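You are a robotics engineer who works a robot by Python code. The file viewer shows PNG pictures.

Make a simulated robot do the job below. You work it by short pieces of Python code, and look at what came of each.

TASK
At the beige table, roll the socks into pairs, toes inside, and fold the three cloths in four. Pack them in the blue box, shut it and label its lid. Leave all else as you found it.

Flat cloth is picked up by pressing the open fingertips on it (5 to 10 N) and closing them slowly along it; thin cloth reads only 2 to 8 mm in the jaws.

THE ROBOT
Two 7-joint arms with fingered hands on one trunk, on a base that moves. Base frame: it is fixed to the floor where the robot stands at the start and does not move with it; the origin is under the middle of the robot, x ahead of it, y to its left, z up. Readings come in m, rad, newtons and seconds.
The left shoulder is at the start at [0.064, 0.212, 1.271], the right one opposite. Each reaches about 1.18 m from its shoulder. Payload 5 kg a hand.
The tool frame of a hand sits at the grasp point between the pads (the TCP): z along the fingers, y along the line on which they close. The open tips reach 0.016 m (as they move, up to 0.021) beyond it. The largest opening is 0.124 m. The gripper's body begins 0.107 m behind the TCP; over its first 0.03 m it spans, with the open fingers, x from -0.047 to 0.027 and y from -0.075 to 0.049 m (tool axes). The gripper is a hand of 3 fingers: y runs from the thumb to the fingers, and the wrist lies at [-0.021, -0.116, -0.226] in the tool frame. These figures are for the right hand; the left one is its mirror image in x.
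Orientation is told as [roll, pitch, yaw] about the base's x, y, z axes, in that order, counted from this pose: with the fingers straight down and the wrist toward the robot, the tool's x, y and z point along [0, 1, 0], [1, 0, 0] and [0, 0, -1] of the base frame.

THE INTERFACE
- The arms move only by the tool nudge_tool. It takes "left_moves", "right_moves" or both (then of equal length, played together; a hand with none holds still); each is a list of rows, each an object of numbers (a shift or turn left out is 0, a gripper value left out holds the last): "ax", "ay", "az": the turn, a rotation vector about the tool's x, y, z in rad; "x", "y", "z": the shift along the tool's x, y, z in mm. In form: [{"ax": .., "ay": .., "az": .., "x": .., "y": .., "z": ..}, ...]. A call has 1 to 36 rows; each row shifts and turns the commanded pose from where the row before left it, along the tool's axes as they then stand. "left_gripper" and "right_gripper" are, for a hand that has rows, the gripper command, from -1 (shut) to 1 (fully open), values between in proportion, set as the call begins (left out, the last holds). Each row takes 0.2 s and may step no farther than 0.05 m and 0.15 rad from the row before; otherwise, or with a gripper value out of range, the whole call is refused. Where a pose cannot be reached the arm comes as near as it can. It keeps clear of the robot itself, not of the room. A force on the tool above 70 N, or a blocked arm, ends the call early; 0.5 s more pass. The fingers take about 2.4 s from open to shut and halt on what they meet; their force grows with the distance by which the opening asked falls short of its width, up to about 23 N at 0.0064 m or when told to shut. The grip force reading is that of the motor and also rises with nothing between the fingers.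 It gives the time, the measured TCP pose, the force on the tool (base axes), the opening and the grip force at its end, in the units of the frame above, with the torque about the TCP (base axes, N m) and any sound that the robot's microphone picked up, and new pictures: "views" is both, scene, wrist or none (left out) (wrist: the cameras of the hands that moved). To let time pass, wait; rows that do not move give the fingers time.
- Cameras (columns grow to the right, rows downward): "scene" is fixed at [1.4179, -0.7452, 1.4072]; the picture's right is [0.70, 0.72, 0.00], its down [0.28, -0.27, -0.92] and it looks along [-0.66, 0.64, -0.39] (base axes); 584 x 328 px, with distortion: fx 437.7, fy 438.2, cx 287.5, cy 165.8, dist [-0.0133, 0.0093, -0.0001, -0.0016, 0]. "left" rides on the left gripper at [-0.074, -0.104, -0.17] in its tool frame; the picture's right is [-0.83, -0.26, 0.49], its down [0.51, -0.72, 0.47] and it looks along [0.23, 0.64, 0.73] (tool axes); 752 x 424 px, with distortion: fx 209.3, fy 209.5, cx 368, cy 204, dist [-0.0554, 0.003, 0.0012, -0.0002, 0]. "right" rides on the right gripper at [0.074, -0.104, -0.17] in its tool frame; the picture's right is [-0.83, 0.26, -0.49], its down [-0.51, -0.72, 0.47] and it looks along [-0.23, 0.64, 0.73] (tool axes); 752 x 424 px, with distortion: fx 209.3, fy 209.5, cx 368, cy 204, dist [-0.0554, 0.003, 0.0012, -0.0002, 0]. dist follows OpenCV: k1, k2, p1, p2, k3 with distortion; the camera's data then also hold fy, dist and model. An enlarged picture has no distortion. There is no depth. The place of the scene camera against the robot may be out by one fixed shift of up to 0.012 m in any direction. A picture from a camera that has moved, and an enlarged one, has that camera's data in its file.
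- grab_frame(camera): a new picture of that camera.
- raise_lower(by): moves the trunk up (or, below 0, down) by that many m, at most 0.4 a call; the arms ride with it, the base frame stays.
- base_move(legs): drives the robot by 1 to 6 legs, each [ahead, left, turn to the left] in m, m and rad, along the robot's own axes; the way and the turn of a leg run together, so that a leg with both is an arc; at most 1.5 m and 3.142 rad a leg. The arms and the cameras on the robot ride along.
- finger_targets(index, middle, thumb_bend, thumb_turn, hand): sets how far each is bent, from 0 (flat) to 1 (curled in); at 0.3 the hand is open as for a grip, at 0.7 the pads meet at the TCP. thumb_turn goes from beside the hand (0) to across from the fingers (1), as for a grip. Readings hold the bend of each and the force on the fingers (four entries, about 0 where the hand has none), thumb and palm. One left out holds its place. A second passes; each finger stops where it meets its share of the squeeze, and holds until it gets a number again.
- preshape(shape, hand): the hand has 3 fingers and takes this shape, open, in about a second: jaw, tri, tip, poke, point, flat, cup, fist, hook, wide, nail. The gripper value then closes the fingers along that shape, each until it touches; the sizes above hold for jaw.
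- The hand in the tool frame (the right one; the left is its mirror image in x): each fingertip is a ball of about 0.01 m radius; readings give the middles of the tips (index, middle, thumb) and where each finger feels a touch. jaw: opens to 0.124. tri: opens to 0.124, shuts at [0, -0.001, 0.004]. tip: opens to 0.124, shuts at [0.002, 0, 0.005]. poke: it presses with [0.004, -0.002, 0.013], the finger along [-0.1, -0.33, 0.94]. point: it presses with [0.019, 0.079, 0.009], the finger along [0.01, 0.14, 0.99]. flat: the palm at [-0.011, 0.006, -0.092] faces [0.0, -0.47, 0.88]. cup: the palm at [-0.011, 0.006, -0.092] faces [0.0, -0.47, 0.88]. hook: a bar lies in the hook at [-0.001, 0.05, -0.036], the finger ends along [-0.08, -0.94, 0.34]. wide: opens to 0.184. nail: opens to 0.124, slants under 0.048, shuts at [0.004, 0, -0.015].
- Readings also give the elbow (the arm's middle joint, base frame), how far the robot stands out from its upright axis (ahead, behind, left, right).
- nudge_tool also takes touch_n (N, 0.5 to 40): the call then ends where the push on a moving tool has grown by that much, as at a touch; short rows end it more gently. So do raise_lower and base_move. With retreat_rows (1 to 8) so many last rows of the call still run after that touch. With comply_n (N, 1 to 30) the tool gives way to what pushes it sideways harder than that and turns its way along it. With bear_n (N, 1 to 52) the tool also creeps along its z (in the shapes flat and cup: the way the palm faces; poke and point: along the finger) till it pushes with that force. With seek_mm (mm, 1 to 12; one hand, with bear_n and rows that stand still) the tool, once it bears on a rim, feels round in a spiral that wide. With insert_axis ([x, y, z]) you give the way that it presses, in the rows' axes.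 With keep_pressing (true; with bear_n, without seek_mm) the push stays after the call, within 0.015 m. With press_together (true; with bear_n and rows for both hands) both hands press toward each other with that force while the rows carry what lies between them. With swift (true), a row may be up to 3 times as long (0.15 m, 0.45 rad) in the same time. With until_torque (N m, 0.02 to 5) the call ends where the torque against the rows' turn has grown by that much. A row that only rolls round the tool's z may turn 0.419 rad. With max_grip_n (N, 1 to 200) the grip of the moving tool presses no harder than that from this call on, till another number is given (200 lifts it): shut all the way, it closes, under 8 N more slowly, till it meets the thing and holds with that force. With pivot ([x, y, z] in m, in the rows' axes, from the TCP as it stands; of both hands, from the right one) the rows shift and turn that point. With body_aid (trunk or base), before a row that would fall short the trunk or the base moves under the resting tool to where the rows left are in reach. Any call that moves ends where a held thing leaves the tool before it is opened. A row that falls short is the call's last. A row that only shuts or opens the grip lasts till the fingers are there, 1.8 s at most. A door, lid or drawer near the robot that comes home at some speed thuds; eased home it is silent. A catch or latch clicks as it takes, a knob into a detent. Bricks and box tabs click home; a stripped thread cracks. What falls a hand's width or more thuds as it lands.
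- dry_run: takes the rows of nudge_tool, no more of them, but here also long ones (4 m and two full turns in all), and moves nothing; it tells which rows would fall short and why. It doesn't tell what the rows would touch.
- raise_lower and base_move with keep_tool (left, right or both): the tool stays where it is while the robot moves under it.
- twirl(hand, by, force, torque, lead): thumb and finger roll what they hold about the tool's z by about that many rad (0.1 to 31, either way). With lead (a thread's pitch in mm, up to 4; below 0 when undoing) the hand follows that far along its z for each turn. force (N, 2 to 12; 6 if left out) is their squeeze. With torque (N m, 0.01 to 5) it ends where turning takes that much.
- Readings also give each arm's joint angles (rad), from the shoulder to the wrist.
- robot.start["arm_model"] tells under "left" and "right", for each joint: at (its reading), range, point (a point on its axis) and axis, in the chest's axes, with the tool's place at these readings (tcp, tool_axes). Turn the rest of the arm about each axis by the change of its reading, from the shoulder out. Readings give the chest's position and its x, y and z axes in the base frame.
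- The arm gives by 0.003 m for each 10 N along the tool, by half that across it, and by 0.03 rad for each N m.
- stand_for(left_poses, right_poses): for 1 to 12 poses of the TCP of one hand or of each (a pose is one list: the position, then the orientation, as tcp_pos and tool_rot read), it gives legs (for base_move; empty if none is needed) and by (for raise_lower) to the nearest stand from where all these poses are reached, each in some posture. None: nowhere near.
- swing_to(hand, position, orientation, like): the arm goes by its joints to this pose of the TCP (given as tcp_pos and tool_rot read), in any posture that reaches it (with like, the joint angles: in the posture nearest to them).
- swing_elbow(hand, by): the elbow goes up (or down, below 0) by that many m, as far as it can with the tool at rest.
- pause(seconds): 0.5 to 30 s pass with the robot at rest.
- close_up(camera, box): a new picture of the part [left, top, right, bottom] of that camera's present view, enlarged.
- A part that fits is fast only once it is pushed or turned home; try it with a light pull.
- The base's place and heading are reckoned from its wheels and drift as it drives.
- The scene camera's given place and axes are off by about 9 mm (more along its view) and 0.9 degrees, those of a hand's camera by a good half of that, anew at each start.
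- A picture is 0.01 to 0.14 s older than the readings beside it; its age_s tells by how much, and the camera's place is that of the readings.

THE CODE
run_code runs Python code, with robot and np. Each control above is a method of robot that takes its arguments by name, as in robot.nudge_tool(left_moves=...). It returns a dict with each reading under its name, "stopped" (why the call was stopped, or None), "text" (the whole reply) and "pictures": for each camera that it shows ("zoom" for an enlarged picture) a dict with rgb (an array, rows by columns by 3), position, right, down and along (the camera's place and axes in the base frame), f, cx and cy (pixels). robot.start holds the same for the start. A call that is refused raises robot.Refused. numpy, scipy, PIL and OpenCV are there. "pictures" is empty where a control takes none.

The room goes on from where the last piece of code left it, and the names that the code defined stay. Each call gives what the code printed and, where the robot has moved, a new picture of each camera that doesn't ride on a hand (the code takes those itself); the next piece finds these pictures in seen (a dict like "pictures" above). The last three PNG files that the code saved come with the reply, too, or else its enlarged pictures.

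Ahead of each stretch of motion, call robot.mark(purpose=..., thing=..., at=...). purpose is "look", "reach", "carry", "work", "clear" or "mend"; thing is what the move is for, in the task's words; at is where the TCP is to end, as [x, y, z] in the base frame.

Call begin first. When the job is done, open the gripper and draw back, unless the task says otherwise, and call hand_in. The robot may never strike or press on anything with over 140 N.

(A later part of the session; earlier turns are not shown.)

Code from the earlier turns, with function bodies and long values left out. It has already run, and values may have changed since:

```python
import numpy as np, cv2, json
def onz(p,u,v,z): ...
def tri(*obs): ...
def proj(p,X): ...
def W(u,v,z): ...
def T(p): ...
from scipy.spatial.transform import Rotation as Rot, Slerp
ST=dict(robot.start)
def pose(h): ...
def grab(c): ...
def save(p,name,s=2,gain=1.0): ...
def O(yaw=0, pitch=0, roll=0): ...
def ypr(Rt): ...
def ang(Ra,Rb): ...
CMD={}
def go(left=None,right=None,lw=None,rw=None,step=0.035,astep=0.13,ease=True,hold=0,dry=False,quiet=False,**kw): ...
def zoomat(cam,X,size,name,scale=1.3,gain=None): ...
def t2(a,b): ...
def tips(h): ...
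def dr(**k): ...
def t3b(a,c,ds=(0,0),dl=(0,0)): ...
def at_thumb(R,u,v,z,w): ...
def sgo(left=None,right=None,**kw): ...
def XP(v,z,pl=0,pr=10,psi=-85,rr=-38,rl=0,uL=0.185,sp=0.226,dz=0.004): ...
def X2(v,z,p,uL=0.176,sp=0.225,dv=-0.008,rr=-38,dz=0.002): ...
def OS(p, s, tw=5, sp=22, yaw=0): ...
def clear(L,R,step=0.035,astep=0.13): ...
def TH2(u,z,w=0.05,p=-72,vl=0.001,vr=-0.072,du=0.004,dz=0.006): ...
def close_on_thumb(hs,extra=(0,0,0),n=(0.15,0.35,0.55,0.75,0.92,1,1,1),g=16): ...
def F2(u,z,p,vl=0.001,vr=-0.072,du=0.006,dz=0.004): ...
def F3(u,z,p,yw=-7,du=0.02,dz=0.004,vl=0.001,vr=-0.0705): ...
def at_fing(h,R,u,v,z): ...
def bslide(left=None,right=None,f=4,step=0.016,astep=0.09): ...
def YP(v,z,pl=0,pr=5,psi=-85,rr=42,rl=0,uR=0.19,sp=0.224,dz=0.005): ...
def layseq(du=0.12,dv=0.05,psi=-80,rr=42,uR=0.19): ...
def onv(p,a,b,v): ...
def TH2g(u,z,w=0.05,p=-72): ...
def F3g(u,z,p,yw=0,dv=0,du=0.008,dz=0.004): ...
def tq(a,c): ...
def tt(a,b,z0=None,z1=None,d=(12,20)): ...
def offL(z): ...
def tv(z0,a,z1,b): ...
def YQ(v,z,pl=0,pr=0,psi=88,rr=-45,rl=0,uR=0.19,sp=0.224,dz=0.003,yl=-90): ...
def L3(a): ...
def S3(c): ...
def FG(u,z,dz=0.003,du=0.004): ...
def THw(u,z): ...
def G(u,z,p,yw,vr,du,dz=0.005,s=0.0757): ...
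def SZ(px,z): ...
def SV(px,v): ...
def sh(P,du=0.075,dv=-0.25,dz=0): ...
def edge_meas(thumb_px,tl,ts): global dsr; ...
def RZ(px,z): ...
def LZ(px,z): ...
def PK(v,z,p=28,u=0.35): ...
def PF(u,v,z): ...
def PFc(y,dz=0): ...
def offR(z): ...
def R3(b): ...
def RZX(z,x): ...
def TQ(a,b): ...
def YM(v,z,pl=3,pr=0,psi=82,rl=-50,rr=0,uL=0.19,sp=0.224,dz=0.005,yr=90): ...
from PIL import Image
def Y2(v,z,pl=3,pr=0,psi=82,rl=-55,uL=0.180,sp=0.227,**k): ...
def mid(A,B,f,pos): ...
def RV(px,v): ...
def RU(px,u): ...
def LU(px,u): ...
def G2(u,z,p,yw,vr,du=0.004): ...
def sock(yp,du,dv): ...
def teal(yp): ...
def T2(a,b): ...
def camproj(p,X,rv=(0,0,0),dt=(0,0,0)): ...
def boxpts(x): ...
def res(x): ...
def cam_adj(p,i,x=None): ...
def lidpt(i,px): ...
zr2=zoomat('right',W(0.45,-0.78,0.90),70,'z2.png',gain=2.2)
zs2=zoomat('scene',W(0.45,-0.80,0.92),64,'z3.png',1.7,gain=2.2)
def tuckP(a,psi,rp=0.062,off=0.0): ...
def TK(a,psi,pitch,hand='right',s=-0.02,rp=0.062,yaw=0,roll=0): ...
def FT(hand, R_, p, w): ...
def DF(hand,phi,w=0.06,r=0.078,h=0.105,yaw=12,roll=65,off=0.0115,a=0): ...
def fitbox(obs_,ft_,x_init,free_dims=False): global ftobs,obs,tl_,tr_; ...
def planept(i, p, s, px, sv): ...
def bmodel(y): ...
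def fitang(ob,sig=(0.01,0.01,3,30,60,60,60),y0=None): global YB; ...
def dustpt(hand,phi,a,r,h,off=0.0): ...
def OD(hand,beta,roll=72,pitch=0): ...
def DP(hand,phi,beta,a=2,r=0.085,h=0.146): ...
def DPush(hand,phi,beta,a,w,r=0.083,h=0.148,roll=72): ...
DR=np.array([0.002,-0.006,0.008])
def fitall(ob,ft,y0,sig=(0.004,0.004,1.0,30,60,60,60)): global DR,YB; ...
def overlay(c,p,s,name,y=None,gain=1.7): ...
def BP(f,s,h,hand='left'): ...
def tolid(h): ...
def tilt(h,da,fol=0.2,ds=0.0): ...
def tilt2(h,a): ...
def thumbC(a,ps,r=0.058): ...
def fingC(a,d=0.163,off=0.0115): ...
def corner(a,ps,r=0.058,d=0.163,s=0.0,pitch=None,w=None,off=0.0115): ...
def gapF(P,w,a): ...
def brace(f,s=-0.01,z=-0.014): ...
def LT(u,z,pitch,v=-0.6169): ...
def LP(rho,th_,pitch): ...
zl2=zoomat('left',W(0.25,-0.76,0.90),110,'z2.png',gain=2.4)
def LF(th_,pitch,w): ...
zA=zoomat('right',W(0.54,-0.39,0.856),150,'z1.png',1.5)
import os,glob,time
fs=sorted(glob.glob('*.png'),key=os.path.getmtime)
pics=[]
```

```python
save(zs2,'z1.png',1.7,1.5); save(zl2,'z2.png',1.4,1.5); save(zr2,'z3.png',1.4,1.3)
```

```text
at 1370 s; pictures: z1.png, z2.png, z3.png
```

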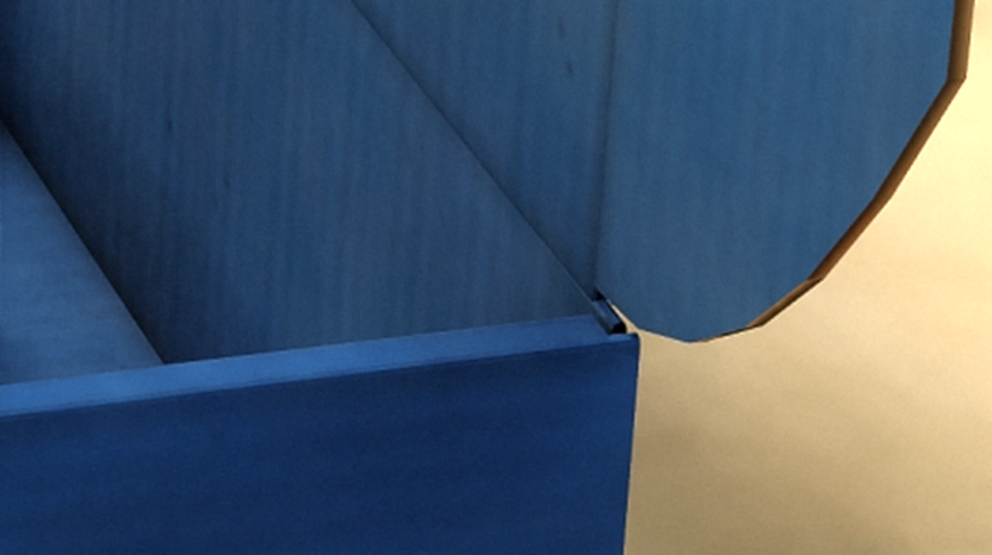

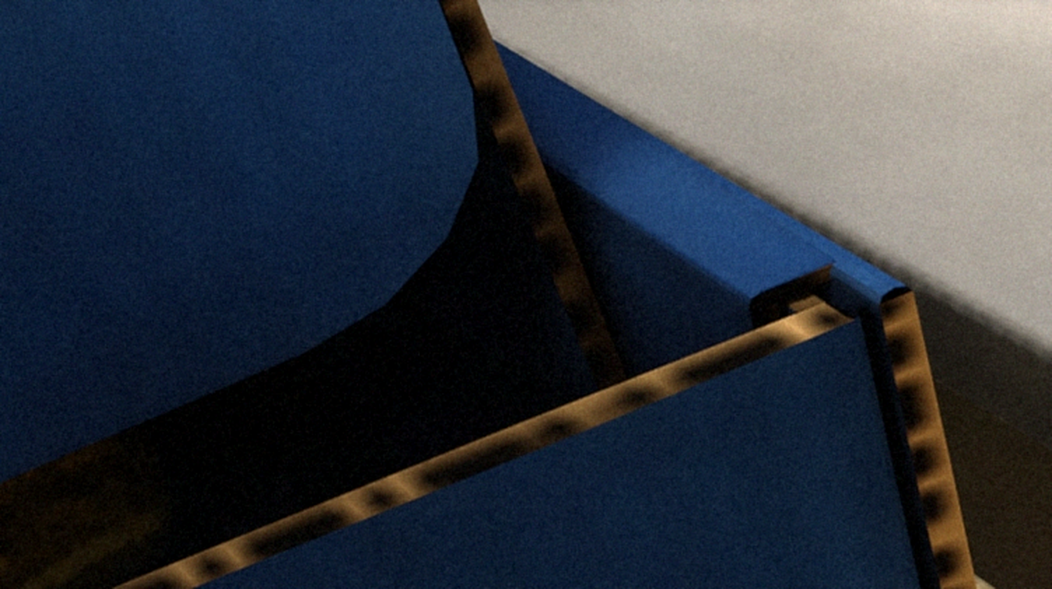

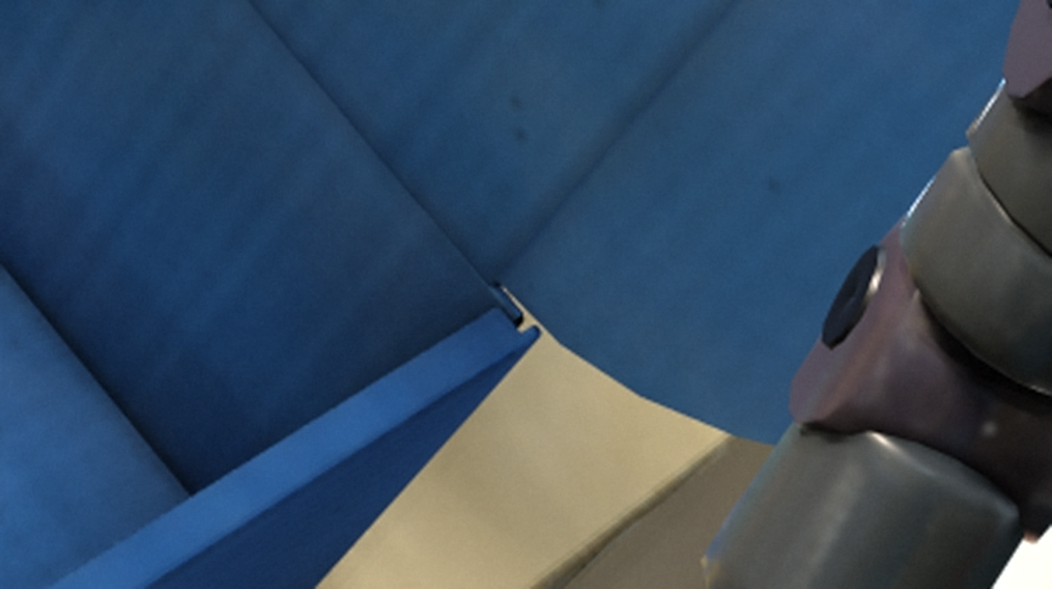

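View /workdir/runs/start0/c_scene.png

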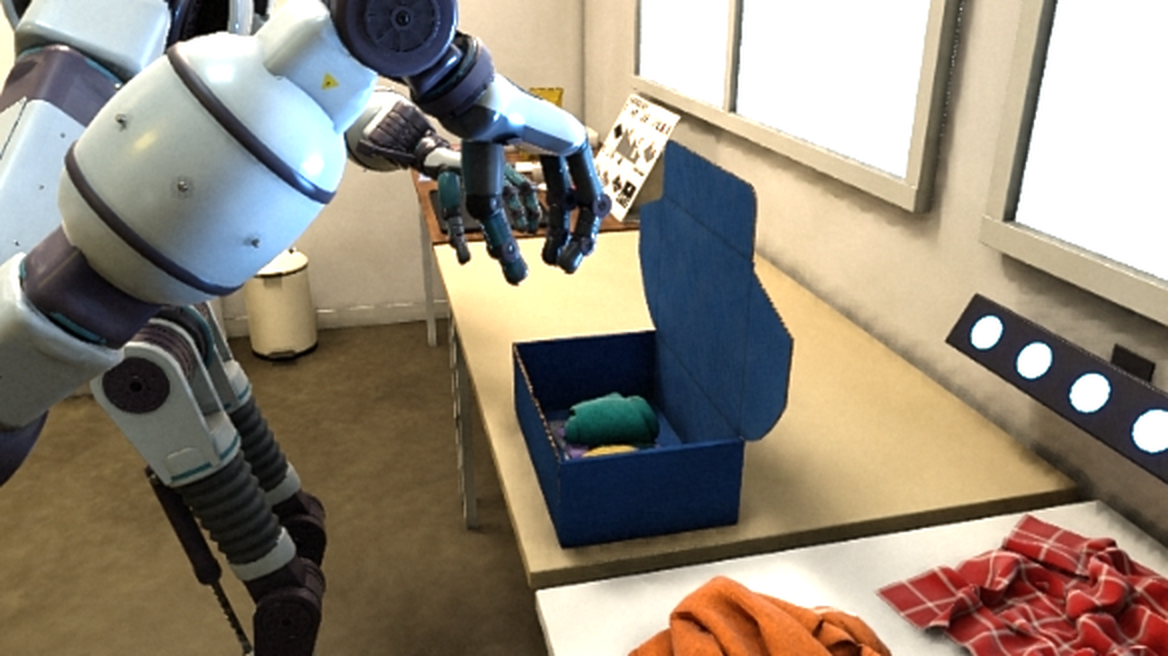

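```python
Rp=O(-3,-27,0); w=0.092
robot.mark(purpose='work',thing='front wall of the blue box',at=list(at_thumb(Rp,0.246,-0.612,0.874,w)[0]))
r=sgo(left=[at_thumb(Rp,0.224,-0.611,0.876,w)],step=0.022)
print(tips('left'))
r=go(left=[at_thumb(Rp,0.251,-0.6125,0.875,w)],step=0.003,ease=False,touch_n=4)
print(tips('left'),T(ST['right_contact_force']))
zl=zoomat('left',W(0.25,-0.78,0.89),130,'z1.png',1.5,2.0)
zs=zoomat('scene',W(0.33,-0.78,0.86),150,'z3.png',1.9,1.6)
```

```text
t=1371.1 stopped=None
 left: [ 0.2734 -0.6137  0.9038] ypr=[ -2.9 -26.9  -0.1] F=[0.  0.4 0.2] w=0.0918 gf=0.1 ff=[0.1, 0.0, 0.0, 0.0, 0.0, 0.1] elb=[-0.04 -0.15  1.07] q=[ 0.88  0.61 -1.4   2.06 -0.28 -1.36  1.46] 
  err left [-0.1 -0.1 -0.8] 0.2
[[ 0.3243 -0.6245  0.9238]
 [ 0.3251 -0.6005  0.9236]
 [ 0.225  -0.6111  0.8751]]
t=1373.2 stopped=stopped in row 8 (left hand): the force on the tool changed by as much as was asked; the commanded pose now lies on the row's line, as far along as the tool got
 left: [ 0.2899 -0.6141  0.9045] ypr=[ -3.  -26.8   0.1] F=[-2.5  0.3 -1.4] w=0.0873 gf=0.1 ff=[0.0, 0.1, 0.0, 0.0, 2.5, 0.0] elb=[-0.03 -0.16  1.07] q=[ 0.89  0.6  -1.39  2.02 -0.26 -1.34  1.44] 
  err left [-10.6   1.    0.9] 0.2
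[[ 0.3408 -0.625   0.9244]
 [ 0.3416 -0.601   0.9243]
 [ 0.2417 -0.6119  0.8762]] [ 1.8708  0.1735 -0.1   ]
at 1373 s; pictures: scene, z1.png, z3.png
```

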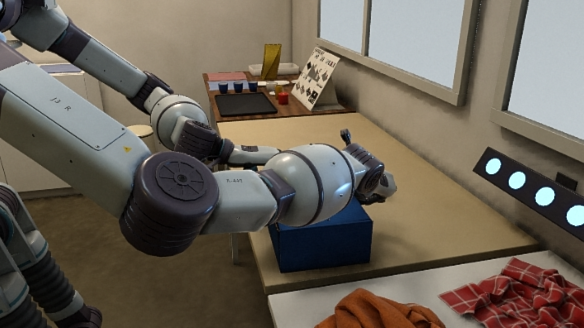

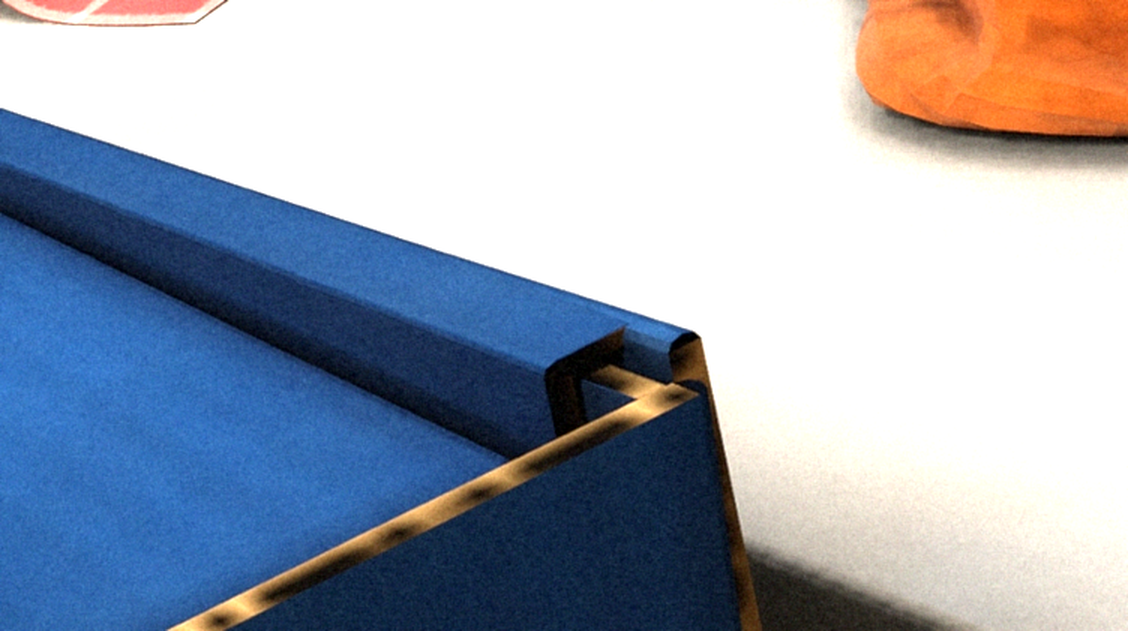

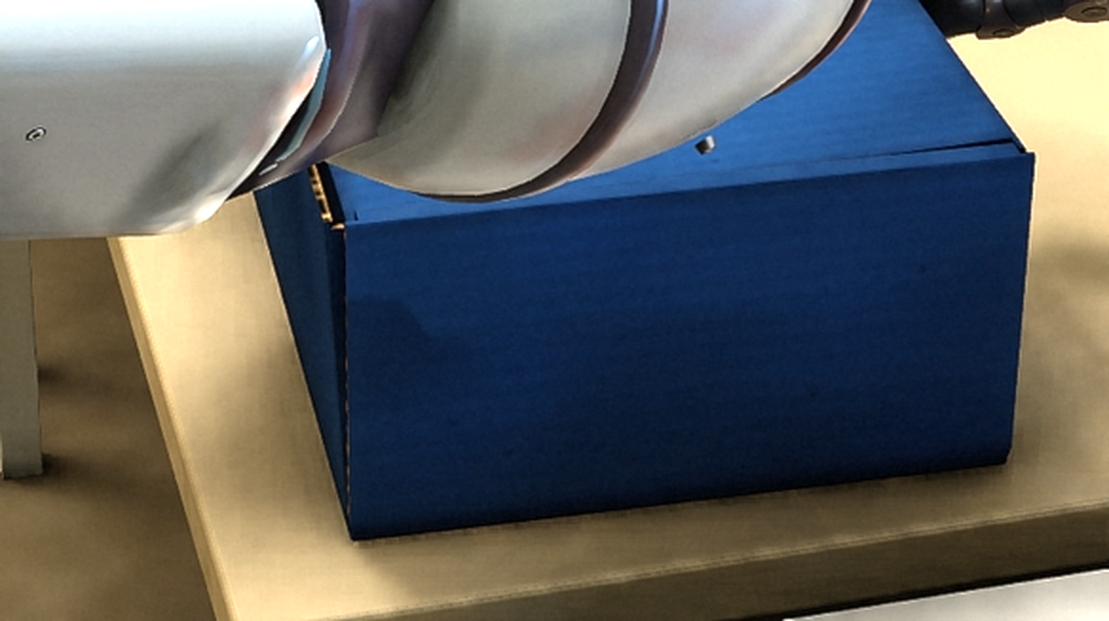

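```python
p,R_=pose('left')
r=go(left=[(p+W(0.009,-0.0005,0)-W(0,0,0),Rp)],step=0.002,ease=False,touch_n=5,hold=1)
print(tips('left'),T(ST['right_contact_force']))
zl=zoomat('left',W(0.25,-0.78,0.89),130,'z1.png',1.5,2.0)
zs=zoomat('scene',W(0.33,-0.78,0.86),150,'z3.png',1.9,1.6)
```

```text
t=1375.1 stopped=stopped in row 6 (left hand): the force on the tool changed by as much as was asked; the commanded pose now lies on the row's line, as far along as the tool got
 left: [ 0.2955 -0.6151  0.9051] ypr=[ -3.1 -26.8   0. ] F=[-3.3  0.4 -1.3] w=0.0892 gf=0.0 ff=[0.1, 0.0, 0.0, 0.1, 3.4, 0.1] elb=[-0.03 -0.16  1.07] q=[ 0.89  0.6  -1.38  2.01 -0.26 -1.33  1.44] 
  err left [-3.4 -0.5  0.6] 0.2
[[ 0.3463 -0.6261  0.925 ]
 [ 0.3472 -0.6021  0.9249]
 [ 0.2473 -0.6128  0.8768]] [ 3.3108  0.0933 -0.2   ]
at 1375 s; pictures: scene, z1.png, z3.png
```

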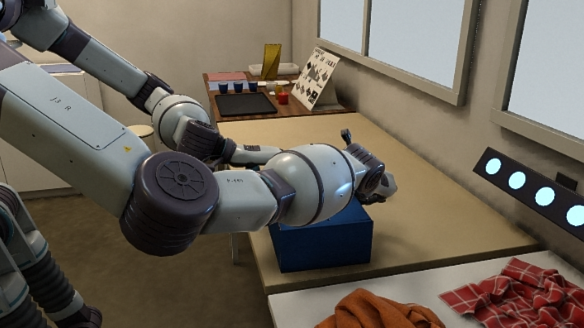

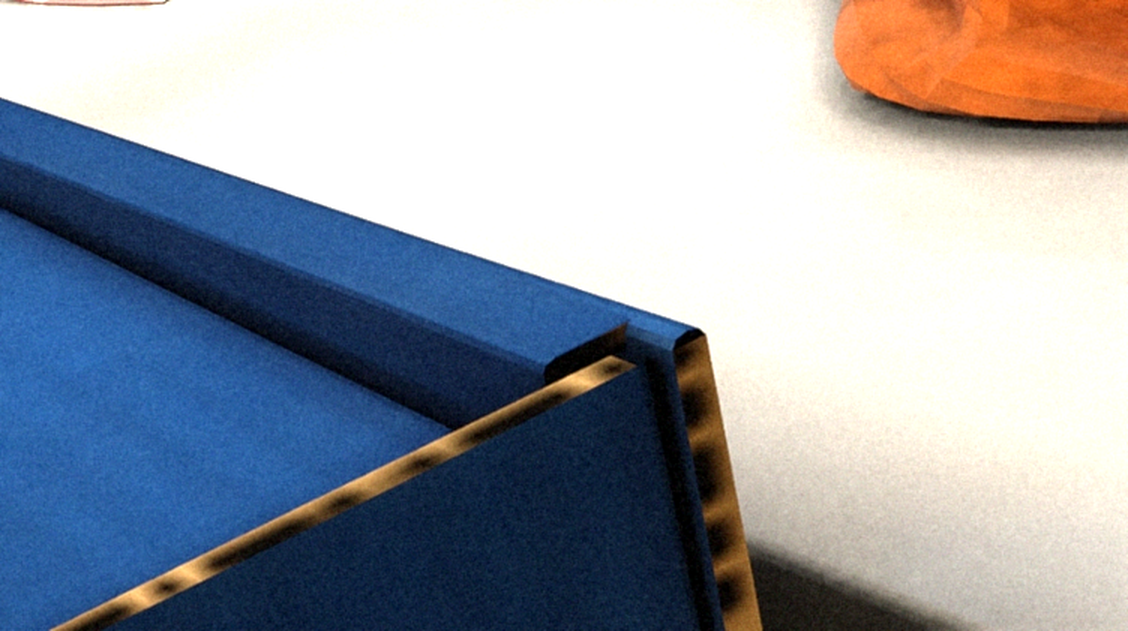

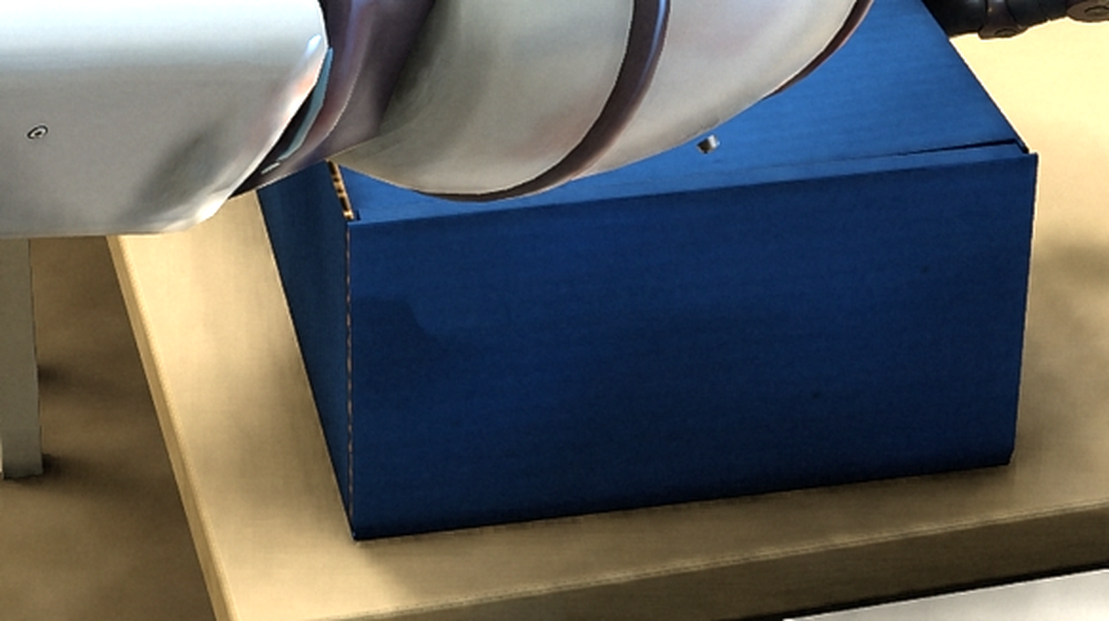

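```python
o=offR(zA)
LP={'nl':(419,481),'nr':(674,515),'fr':(919,86),'fl':(685,88),'barL':(451,384),'barR':(779,417),'dispFL':(456,350),'dispFR':(835,383),'boxBL':(471,530)}
for z in (0.847,0.852):
    print(z,{k:(T(onz(zA,v[0]/1.5-o[0],v[1]/1.5-o[1],z if k!='boxBL' else z+0.041))+DR).round(3).tolist() for k,v in LP.items()})
print(DR)
Rg=O(-22,-55,0)
CMD.clear()
A=(W(0.27,-0.61,0.915),O(-3,-28,0))
B=(W(0.245,-0.53,0.965),O(-10,-38,0))
C=(W(0.30,-0.36,0.955),O(-20,-50,0))
D=(W(0.42,-0.35,0.895),Rg)
E=(W(0.505,-0.385,0.868),Rg)
print(dr(left=[A,B,C,D,E]))
print(ST.get('chest position'),[k for k in ST if 'chest' in k or 'robot' in k])
```

```text
0.847 {'nl': [0.498, -0.365, 0.855], 'nr': [0.498, -0.442, 0.855], 'fr': [0.614, -0.443, 0.855], 'fl': [0.614, -0.365, 0.855], 'barL': [0.522, -0.354, 0.855], 'barR': [0.522, -0.455, 0.855], 'dispFL': [0.531, -0.348, 0.855], 'dispFR': [0.531, -0.465, 0.855], 'boxBL': [0.476, -0.449, 0.896]}
0.852 {'nl': [0.496, -0.373, 0.86], 'nr': [0.496, -0.448, 0.86], 'fr': [0.609, -0.449, 0.86], 'fl': [0.609, -0.373, 0.86], 'barL': [0.52, -0.362, 0.86], 'barR': [0.52, -0.461, 0.86], 'dispFL': [0.529, -0.356, 0.86], 'dispFR': [0.529, -0.471, 0.86], 'boxBL': [0.475, -0.457, 0.901]}
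[ 0.002 -0.006  0.008]
17 rows: every row is in reach
[0.3504, -0.6012, 1.3764] ['robot x, y, heading', 'chest position', 'chest axes']
at 1375 s; pictures: scene
```

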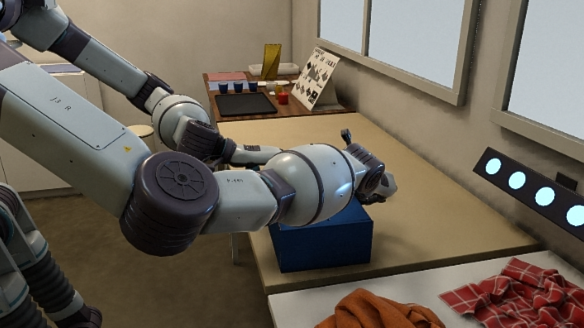

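```python
Rg=O(-25,-55,0); w=0.045
A=(W(0.272,-0.607,0.917),O(-3,-28,0))
B=(W(0.245,-0.53,0.972),O(-10,-38,0))
C=(W(0.315,-0.365,0.965),O(-21,-50,0))
D=at_thumb(Rg,0.455,-0.372,0.842,w)
print(T(D[0]))
CMD.clear()
robot.mark(purpose='reach',thing='label',at=list(at_thumb(Rg,0.507,-0.397,0.84,w)[0]))
r=sgo(left=[A,B,C,D],lw=w,step=[0.02,0.035,0.04,0.03])
print(tips('left'))
save(grab('left'),'a.png',1.6,1.3); zr=zoomat('right',W(0.49,-0.40,0.856),170,'z2.png',1.3)
zs=zoomat('scene',W(0.35,-0.70,0.86),200,'z3.png',1.7,1.4)
```

```text
[ 0.4703 -0.3791  0.8713]
t=1378.8 stopped=None
 left: [ 0.4702 -0.3788  0.8712] ypr=[-25.3 -55.3   0.1] F=[ 0.5  0.4 -0.1] w=0.0451 gf=0.1 ff=[0.0, 0.0, 0.1, 0.0, 0.0, 0.0] elb=[-0.08 -0.06  1.12] q=[ 0.88  0.85 -1.33  1.39 -1.74 -0.55  2.86] 
  err left [-0.1  0.4 -0.1] 0.4
[[ 0.4871 -0.3961  0.8946]
 [ 0.4973 -0.374   0.8948]
 [ 0.4559 -0.3726  0.8421]]
at 1379 s; pictures: scene, a.png, z2.png, z3.png
```

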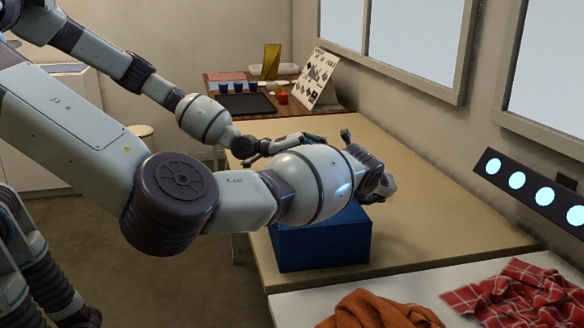

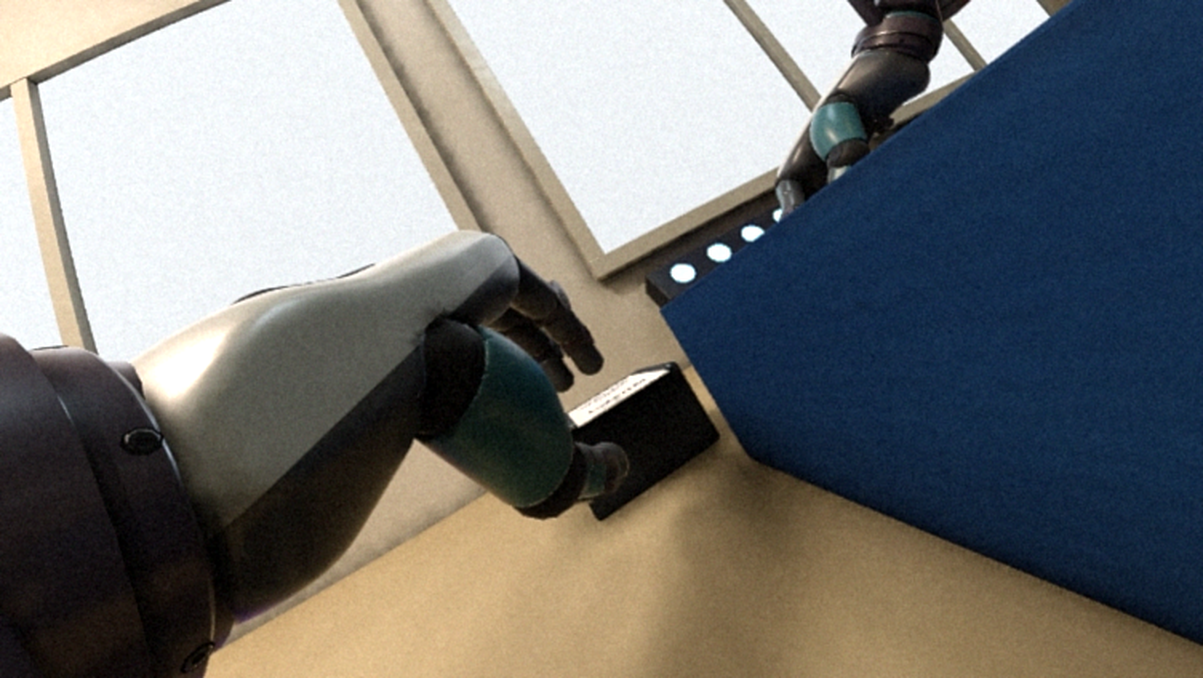

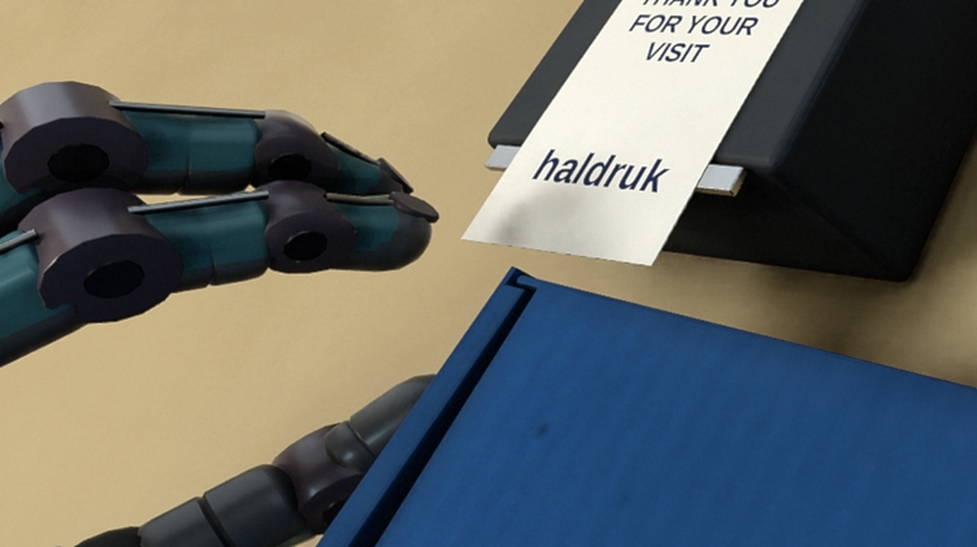

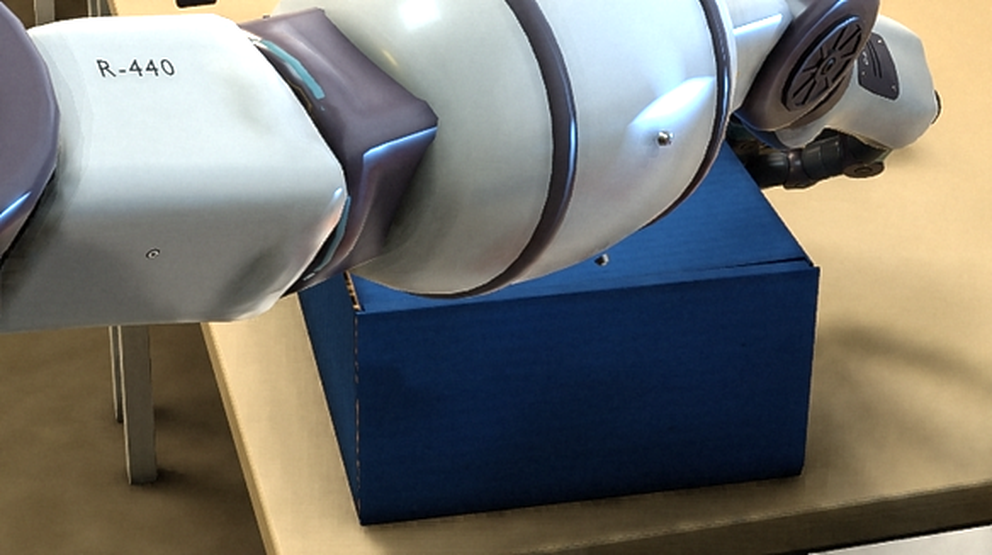

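```python
print([j['range'] for j in robot.start['arm_model']['left']['joints']] if 'joints' in robot.start['arm_model']['left'] else robot.start['arm_model']['left'])
zl=zoomat('left',W(0.50,-0.40,0.856),125,None)
im=np.clip(zl['rgb'].astype(float)/255,0,1)**0.6*255
Image.fromarray(im.astype(np.uint8)).resize((int(752*1.3),int(421*1.3)),Image.LANCZOS).save('z1.png')
print(proj(zl,[W(*t) for t in tips('left')])*1.3, offL(zl)*1.3)
print(proj(zr,[W(*(t-DR)) for t in tips('left')])*1.3, offR(zr)*1.3)
```

```text
{'at': [0.69499, 0.4852, 0.07243, 2.05338, 0.4749, -1.64986, 0.16406], 'range': [[-1.15192, 2.96706], [-0.40143, 2.56563], [-2.56563, 2.56563], [0.03491, 2.51327], [-2.86234, 2.86234], [-2.00713, 2.00713], [-3.00197, 3.00197]], 'point': [[0.02, 0.1279, 0.0], [0.02, 0.2117, 0.0], [0.1013, 0.2787, -0.0975], [0.3177, 0.4372, -0.3011], [0.4042, 0.4305, -0.1839], [0.5232, 0.3825, 0.0876], [0.5717, 0.3827, 0.0615]], 'axis': [[0.0, -1.0, 0.0], [0.768, 0.0, 0.6404], [-0.5665, -0.4665, 0.6793], [0.3536, -0.8822, -0.3109], [-0.3965, 0.1598, -0.904], [-0.0729, -0.9871, -0.1424], [-0.881, -0.0032, 0.4731]], 'slides': [False, False, False, False, False, False, False], 'tcp': [0.7229, 0.3618, -0.0687], 'tool_axes': [[-0.0044, 1.0, -0.0015], [0.908, 0.0046, 0.4189], [0.4189, 0.0005, -0.908]]}
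[[345.7825  54.2172]
 [208.1114 134.61  ]
 [422.7065 504.2953]] [36.9511 66.204 ]
[[387.7388 233.4115]
 [357.9806 192.275 ]
 [429.3314 409.482 ]] [  1.568  -16.2028]
at 1379 s; pictures: z1.png
```

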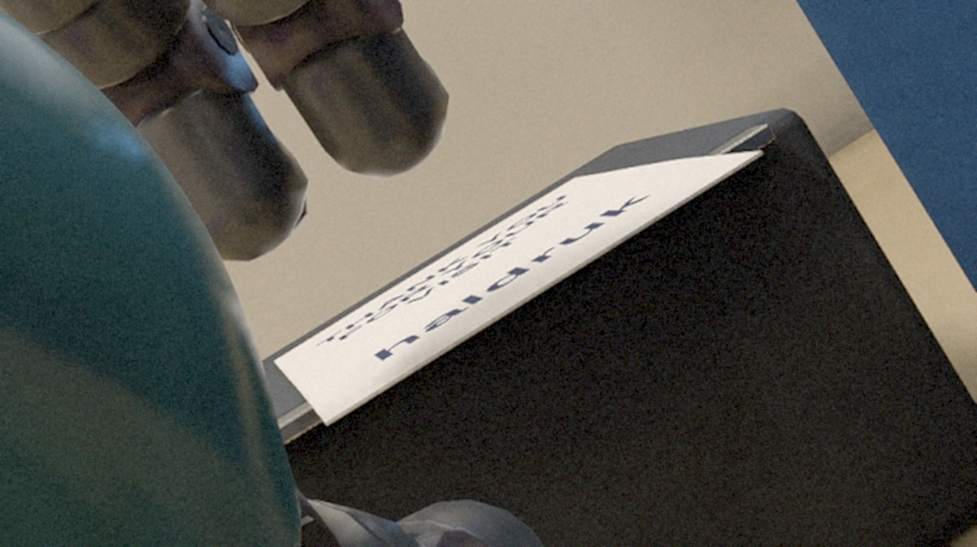

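```python
def trL(a,b):
    a=L3(a); b=R3(b); zr_=dict(zr); zr_['position']=np.array(zr['position'])+W(*DR)-W(0,0,0)
    x,e=tri((zl,a[0]/1.3,a[1]/1.3),(zr_,b[0]/1.3,b[1]/1.3)); return T(x).round(4),e
print('nl',trL((328,423),(462,239)))
print('nr',trL((762,151),(652,265)))
print('barR',trL((769,125),(735,187)))
print('index',trL((382,118),(395,232)))
print(tips('left'))
# uncorrected
print(t2((328,423),(462,239)),t2((762,151),(652,265)))
for z in (0.850,0.855,0.86): print(z,LZ((328,423),z),LZ((762,151),z))
```

```text
nl (array([ 0.4965, -0.3696,  0.86  ]), [0.0014, 0.0014])
nr (array([ 0.4965, -0.4472,  0.8613]), [0.0015, 0.0015])
barR (array([ 0.5217, -0.4602,  0.8619]), [0.0022, 0.0022])
index (array([ 0.4844, -0.3965,  0.8934]), [0.0016, 0.0016])
[[ 0.4871 -0.3961  0.8946]
 [ 0.4973 -0.374   0.8948]
 [ 0.4559 -0.3726  0.8421]]
(array([ 0.4977, -0.3677,  0.8525]), [0.0024, 0.0024]) (array([ 0.4969, -0.4443,  0.8531]), [0.0024, 0.0024])
0.85 [ 0.6262 -0.3733  0.85  ] [ 0.6528 -0.5023  0.85  ]
0.855 [ 0.5682 -0.3713  0.855 ] [ 0.5906 -0.4799  0.855 ]
0.86 [ 0.5102 -0.3693  0.86  ] [ 0.5284 -0.4576  0.86  ]
at 1379 s; pictures: none, as the robot has not moved
```

```python
w=0.028
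P1=at_thumb(Rg,0.478,-0.392,0.8425,0.034); P2=at_thumb(Rg,0.5065,-0.402,0.8435,w)
G=at_thumb(Rg,0.5065,-0.402,0.855,0.0)
Rl=O(-28,-50,0)
print(dr(left=[P1,P2,G,(W(0.53,-0.405,0.93),Rg),(W(0.50,-0.41,0.99),Rg),(W(0.33,-0.615,0.99),Rl),(W(0.325,-0.615,0.915),Rl)]))
r=sgo(left=[P1,P2],lw=w,step=0.012,touch_n=4)
print(tips('left'))
zl=zoomat('left',W(0.51,-0.405,0.86),150,None)
def gsave(z,name,s=1.3,g=0.6):
    im=np.clip(z['rgb'].astype(float)/255,0,1)**g*255
    Image.fromarray(im.astype(np.uint8)).resize((int(im.shape[1]*s),int(im.shape[0]*s)),Image.LANCZOS).save(name)
gsave(zl,'z1.png'); zr=zoomat('right',W(0.51,-0.40,0.856),150,'z2.png',1.3)
```

```text
17 rows: every row is in reach
t=1381.5 stopped=None
 left: [ 0.5175 -0.4071  0.8652] ypr=[-24.6 -54.8  -0.1] F=[0.1 0.1 0.2] w=0.0281 gf=0.1 ff=[0.0, 0.0, 0.1, 0.0, 0.0, 0.1] elb=[-0.05 -0.1   1.11] q=[ 0.93  0.74 -1.34  1.26 -1.75 -0.51  2.88] 
  err left [ 0.1  0.  -0.7] 0.4
[[ 0.5304 -0.422   0.8824]
 [ 0.5403 -0.3999  0.8814]
 [ 0.5078 -0.4028  0.8429]]
at 1382 s; pictures: scene, z1.png, z2.png
```

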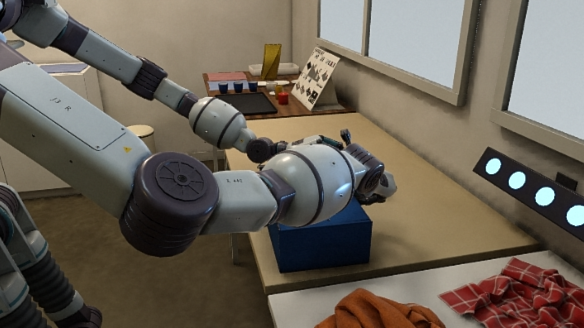

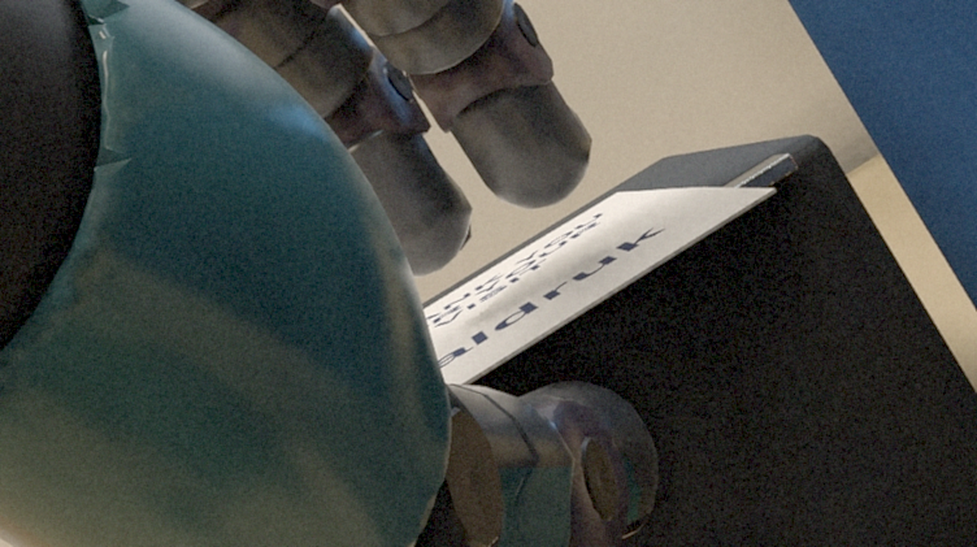

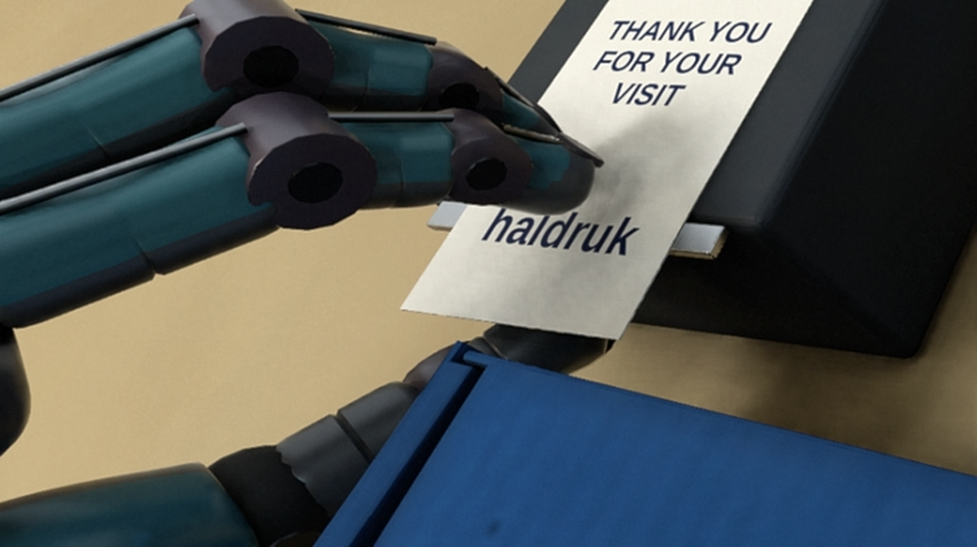

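```python
def OL(yaw,pitch,sw): return O(yaw,pitch,0)@Rot.from_euler('y',np.radians(sw)).as_matrix()
for sw in (25,-25):
    R2=OL(0,-55,sw); print(sw,T(R2[:,2]).round(2),T(R2[:,1]).round(2),ypr(R2))
sw=25 if T(OL(0,-55,25)[:,2])[1]<0 else -25
R2=OL(0,-55,sw); R3_=OL(-3,-50,sw)
CMD.clear()
G=at_thumb(R2,0.5065,-0.403,0.855,0.0)
print(T(G[0]),np.degrees(ang(Rg,R2)))
print(dr(left=[at_thumb(R2,0.5065,-0.403,0.847,0.02),G,(W(0.53,-0.405,0.93),R2),(W(0.50,-0.41,0.99),R2),(W(0.33,-0.615,0.99),R3_),(W(0.325,-0.615,0.915),R3_)]))
```

```text
25 [ 0.74  0.42 -0.52] [0.57 0.   0.82] [  0. -55.  25.]
-25 [ 0.74 -0.42 -0.52] [0.57 0.   0.82] [  0. -55. -25.]
[ 0.5107 -0.4017  0.8657] 14.926853434453502
17 rows: every row is in reach
at 1382 s; pictures: scene
```

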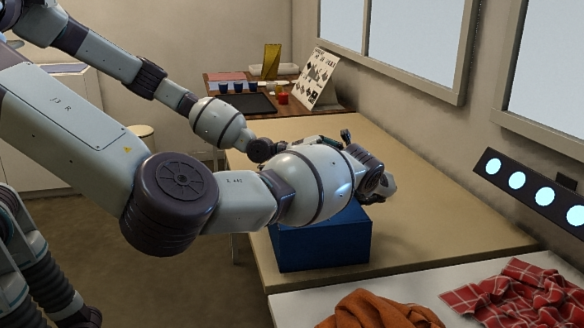

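```python
robot.mark(purpose='reach',thing='label',at=list(G[0]))
r=go(left=[at_thumb(R2,0.5065,-0.403,0.846,0.028)],astep=0.09,step=0.01,ease=False)
r=close_on_thumb(['left'],extra=(0,0,0.009),n=(0.3,0.6,0.85,1,1,1,1),g=14)
print(tips('left'))
zl=zoomat('left',W(0.51,-0.405,0.86),170,None); gsave(zl,'z1.png'); zr=zoomat('right',W(0.53,-0.40,0.856),150,'z2.png',1.3)
```

```text
t=1383.3 stopped=None
 left: [ 0.518  -0.4013  0.8676] ypr=[ -0.1 -54.6 -24.7] F=[ 0.  -0.4 -0.1] w=0.0281 gf=0.0 ff=[0.1, 0.0, 0.0, 0.0, 0.0, 0.0] elb=[-0.03 -0.1   1.12] q=[ 0.98  0.74 -1.46  1.25 -1.56 -0.65  3.01] 
  err left [-0.8  0.4 -0.6] 0.5
t=1385.2 stopped=None
 left: [ 0.5117 -0.4016  0.8682] ypr=[  0.1 -55.4 -24.8] F=[ 2.9 -0.8  4.4] w=0.0015 gf=14.1 ff=[8.3, 8.0, 0.1, 0.1, 8.7, 0.1] elb=[-0.04 -0.1   1.12] q=[ 0.96  0.74 -1.43  1.26 -1.57 -0.66  3.  ] 
[[ 0.518  -0.4104  0.8748]
 [ 0.5272 -0.3902  0.8716]
 [ 0.5096 -0.4029  0.8609]]
at 1385 s; pictures: scene, z1.png, z2.png
```

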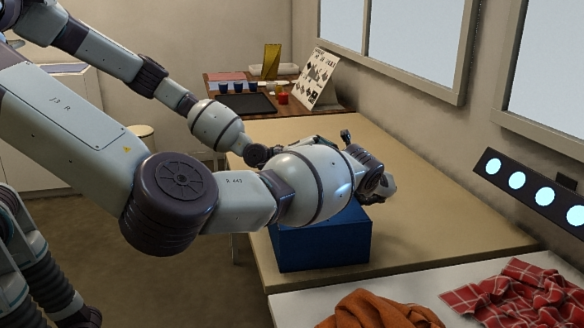

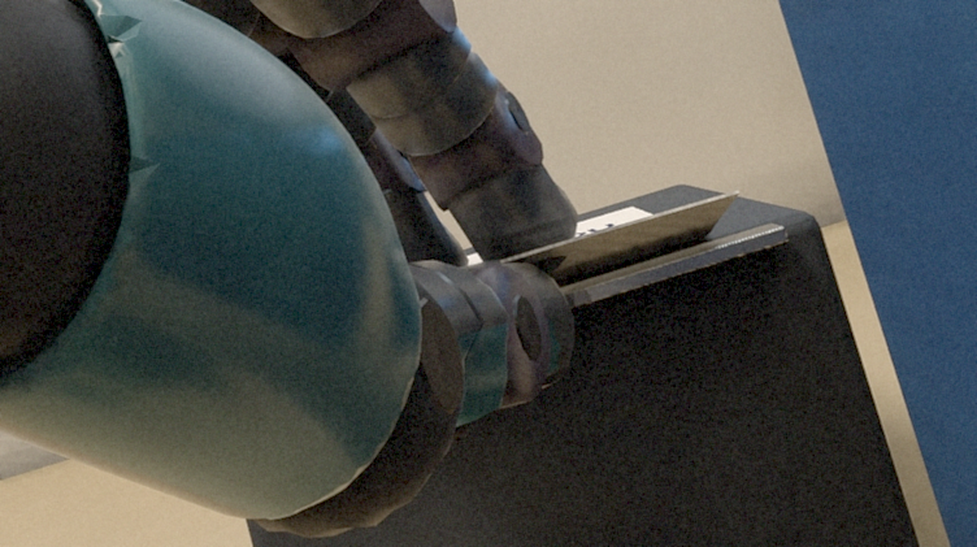

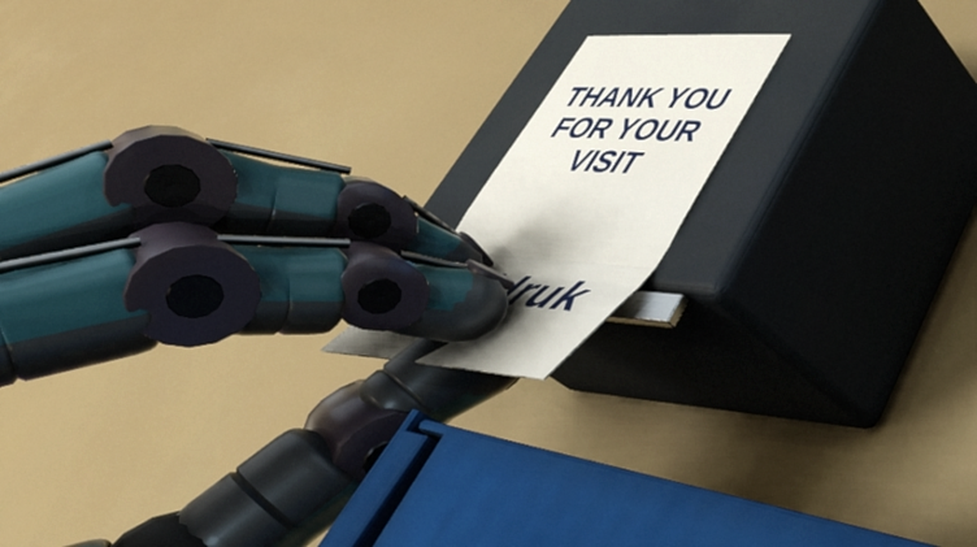

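```python
p0=T(pose('left')[0]); CMD.clear()
robot.mark(purpose='work',thing='label',at=list(W(p0[0]+0.03,p0[1],p0[2]+0.095)))
r=sgo(left=[(W(p0[0]+0.002,p0[1],p0[2]+0.012),R2),(W(p0[0]+0.010,p0[1],p0[2]+0.035),R2)],step=0.005,ease=False,touch_n=9)
zl=zoomat('left',W(0.53,-0.405,0.88),190,None); gsave(zl,'z1.png'); zr=zoomat('right',W(0.54,-0.41,0.87),170,'z2.png',1.3)
```

```text
t=1387.3 stopped=None
 left: [ 0.5211 -0.4013  0.9014] ypr=[ -0.  -54.8 -25.4] F=[ 0.1 -0.2 -0.1] w=0.0 gf=9.2 ff=[4.5, 1.8, 0.0, 0.0, 6.8, 0.0] elb=[-0.04 -0.09  1.13] q=[ 0.98  0.77 -1.41  1.31 -1.53 -0.6   2.97] 
  err left [-0.7  0.3 -1.8] 0.5
at 1387 s; pictures: scene, z1.png, z2.png
```

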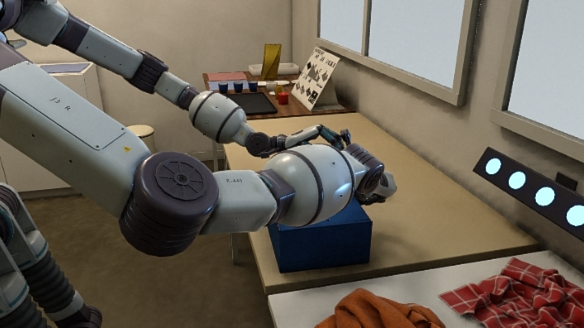

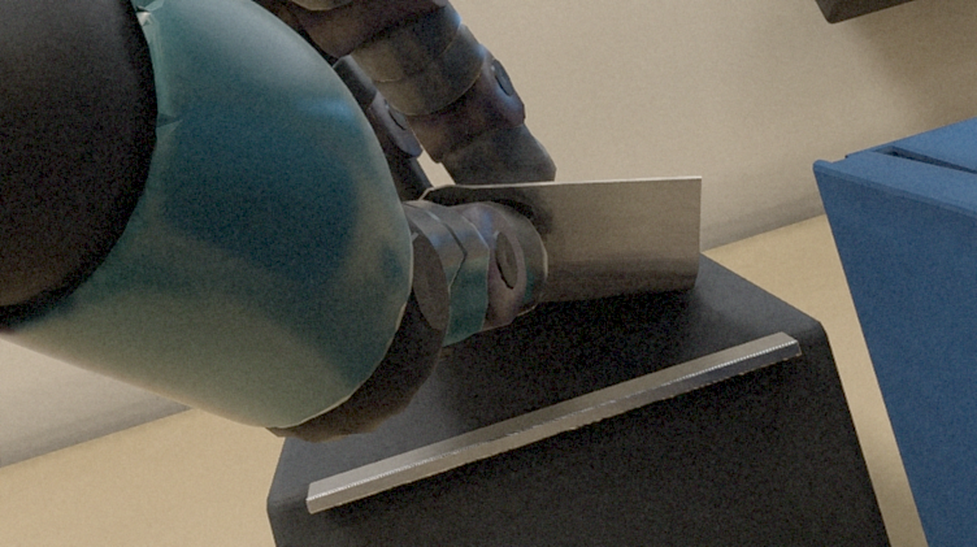

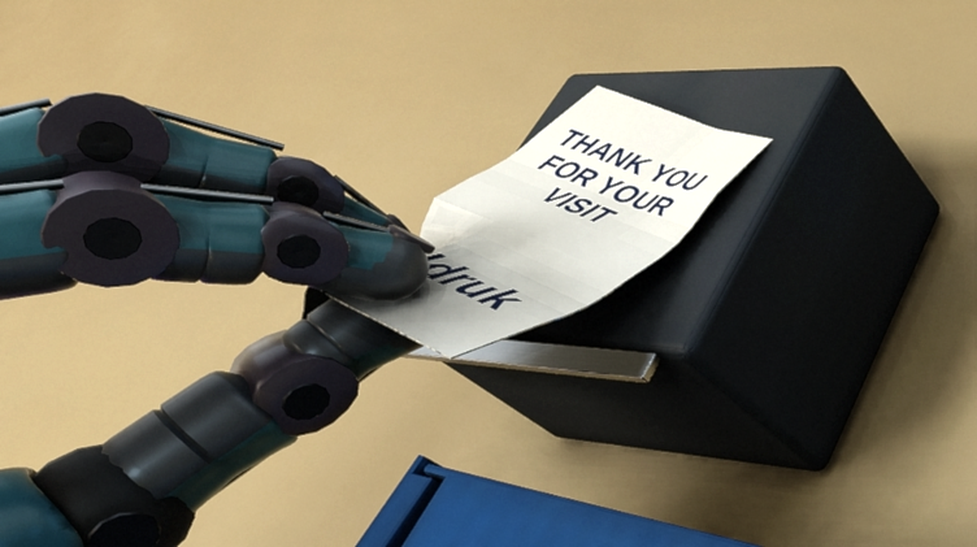

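```python
robot.mark(purpose='carry',thing='label',at=list(W(0.325,-0.615,0.92)))
r=sgo(left=[(W(0.525,-0.401,0.94),R2),(W(0.505,-0.405,1.0),R2)],step=[0.012,0.02],touch_n=9)
print(tips('left'))
zl=zoomat('left',W(0.54,-0.415,0.97),230,None); gsave(zl,'z1.png'); zr=zoomat('right',W(0.54,-0.42,0.96),220,'z2.png',1.3)
zs=zoomat('scene',W(0.54,-0.42,0.96),110,'z3.png',1.7)
```

```text
t=1391.7 stopped=None
 left: [ 0.5057 -0.4051  0.9999] ypr=[ -0.2 -54.9 -24.8] F=[-0.3  0.3 -0.1] w=0.0 gf=10.0 ff=[5.3, 1.7, 0.1, 0.1, 6.6, 0.0] elb=[-0.06 -0.05  1.17] q=[ 1.02  0.89 -1.33  1.56 -1.25 -0.52  2.66] 
  err left [ 0.7 -0.1 -0.1] 0.2
[[ 0.5101 -0.4153  1.0057]
 [ 0.5199 -0.3927  1.0012]
 [ 0.5035 -0.4064  0.9926]]
at 1392 s; pictures: scene, z1.png, z2.png, z3.png
```

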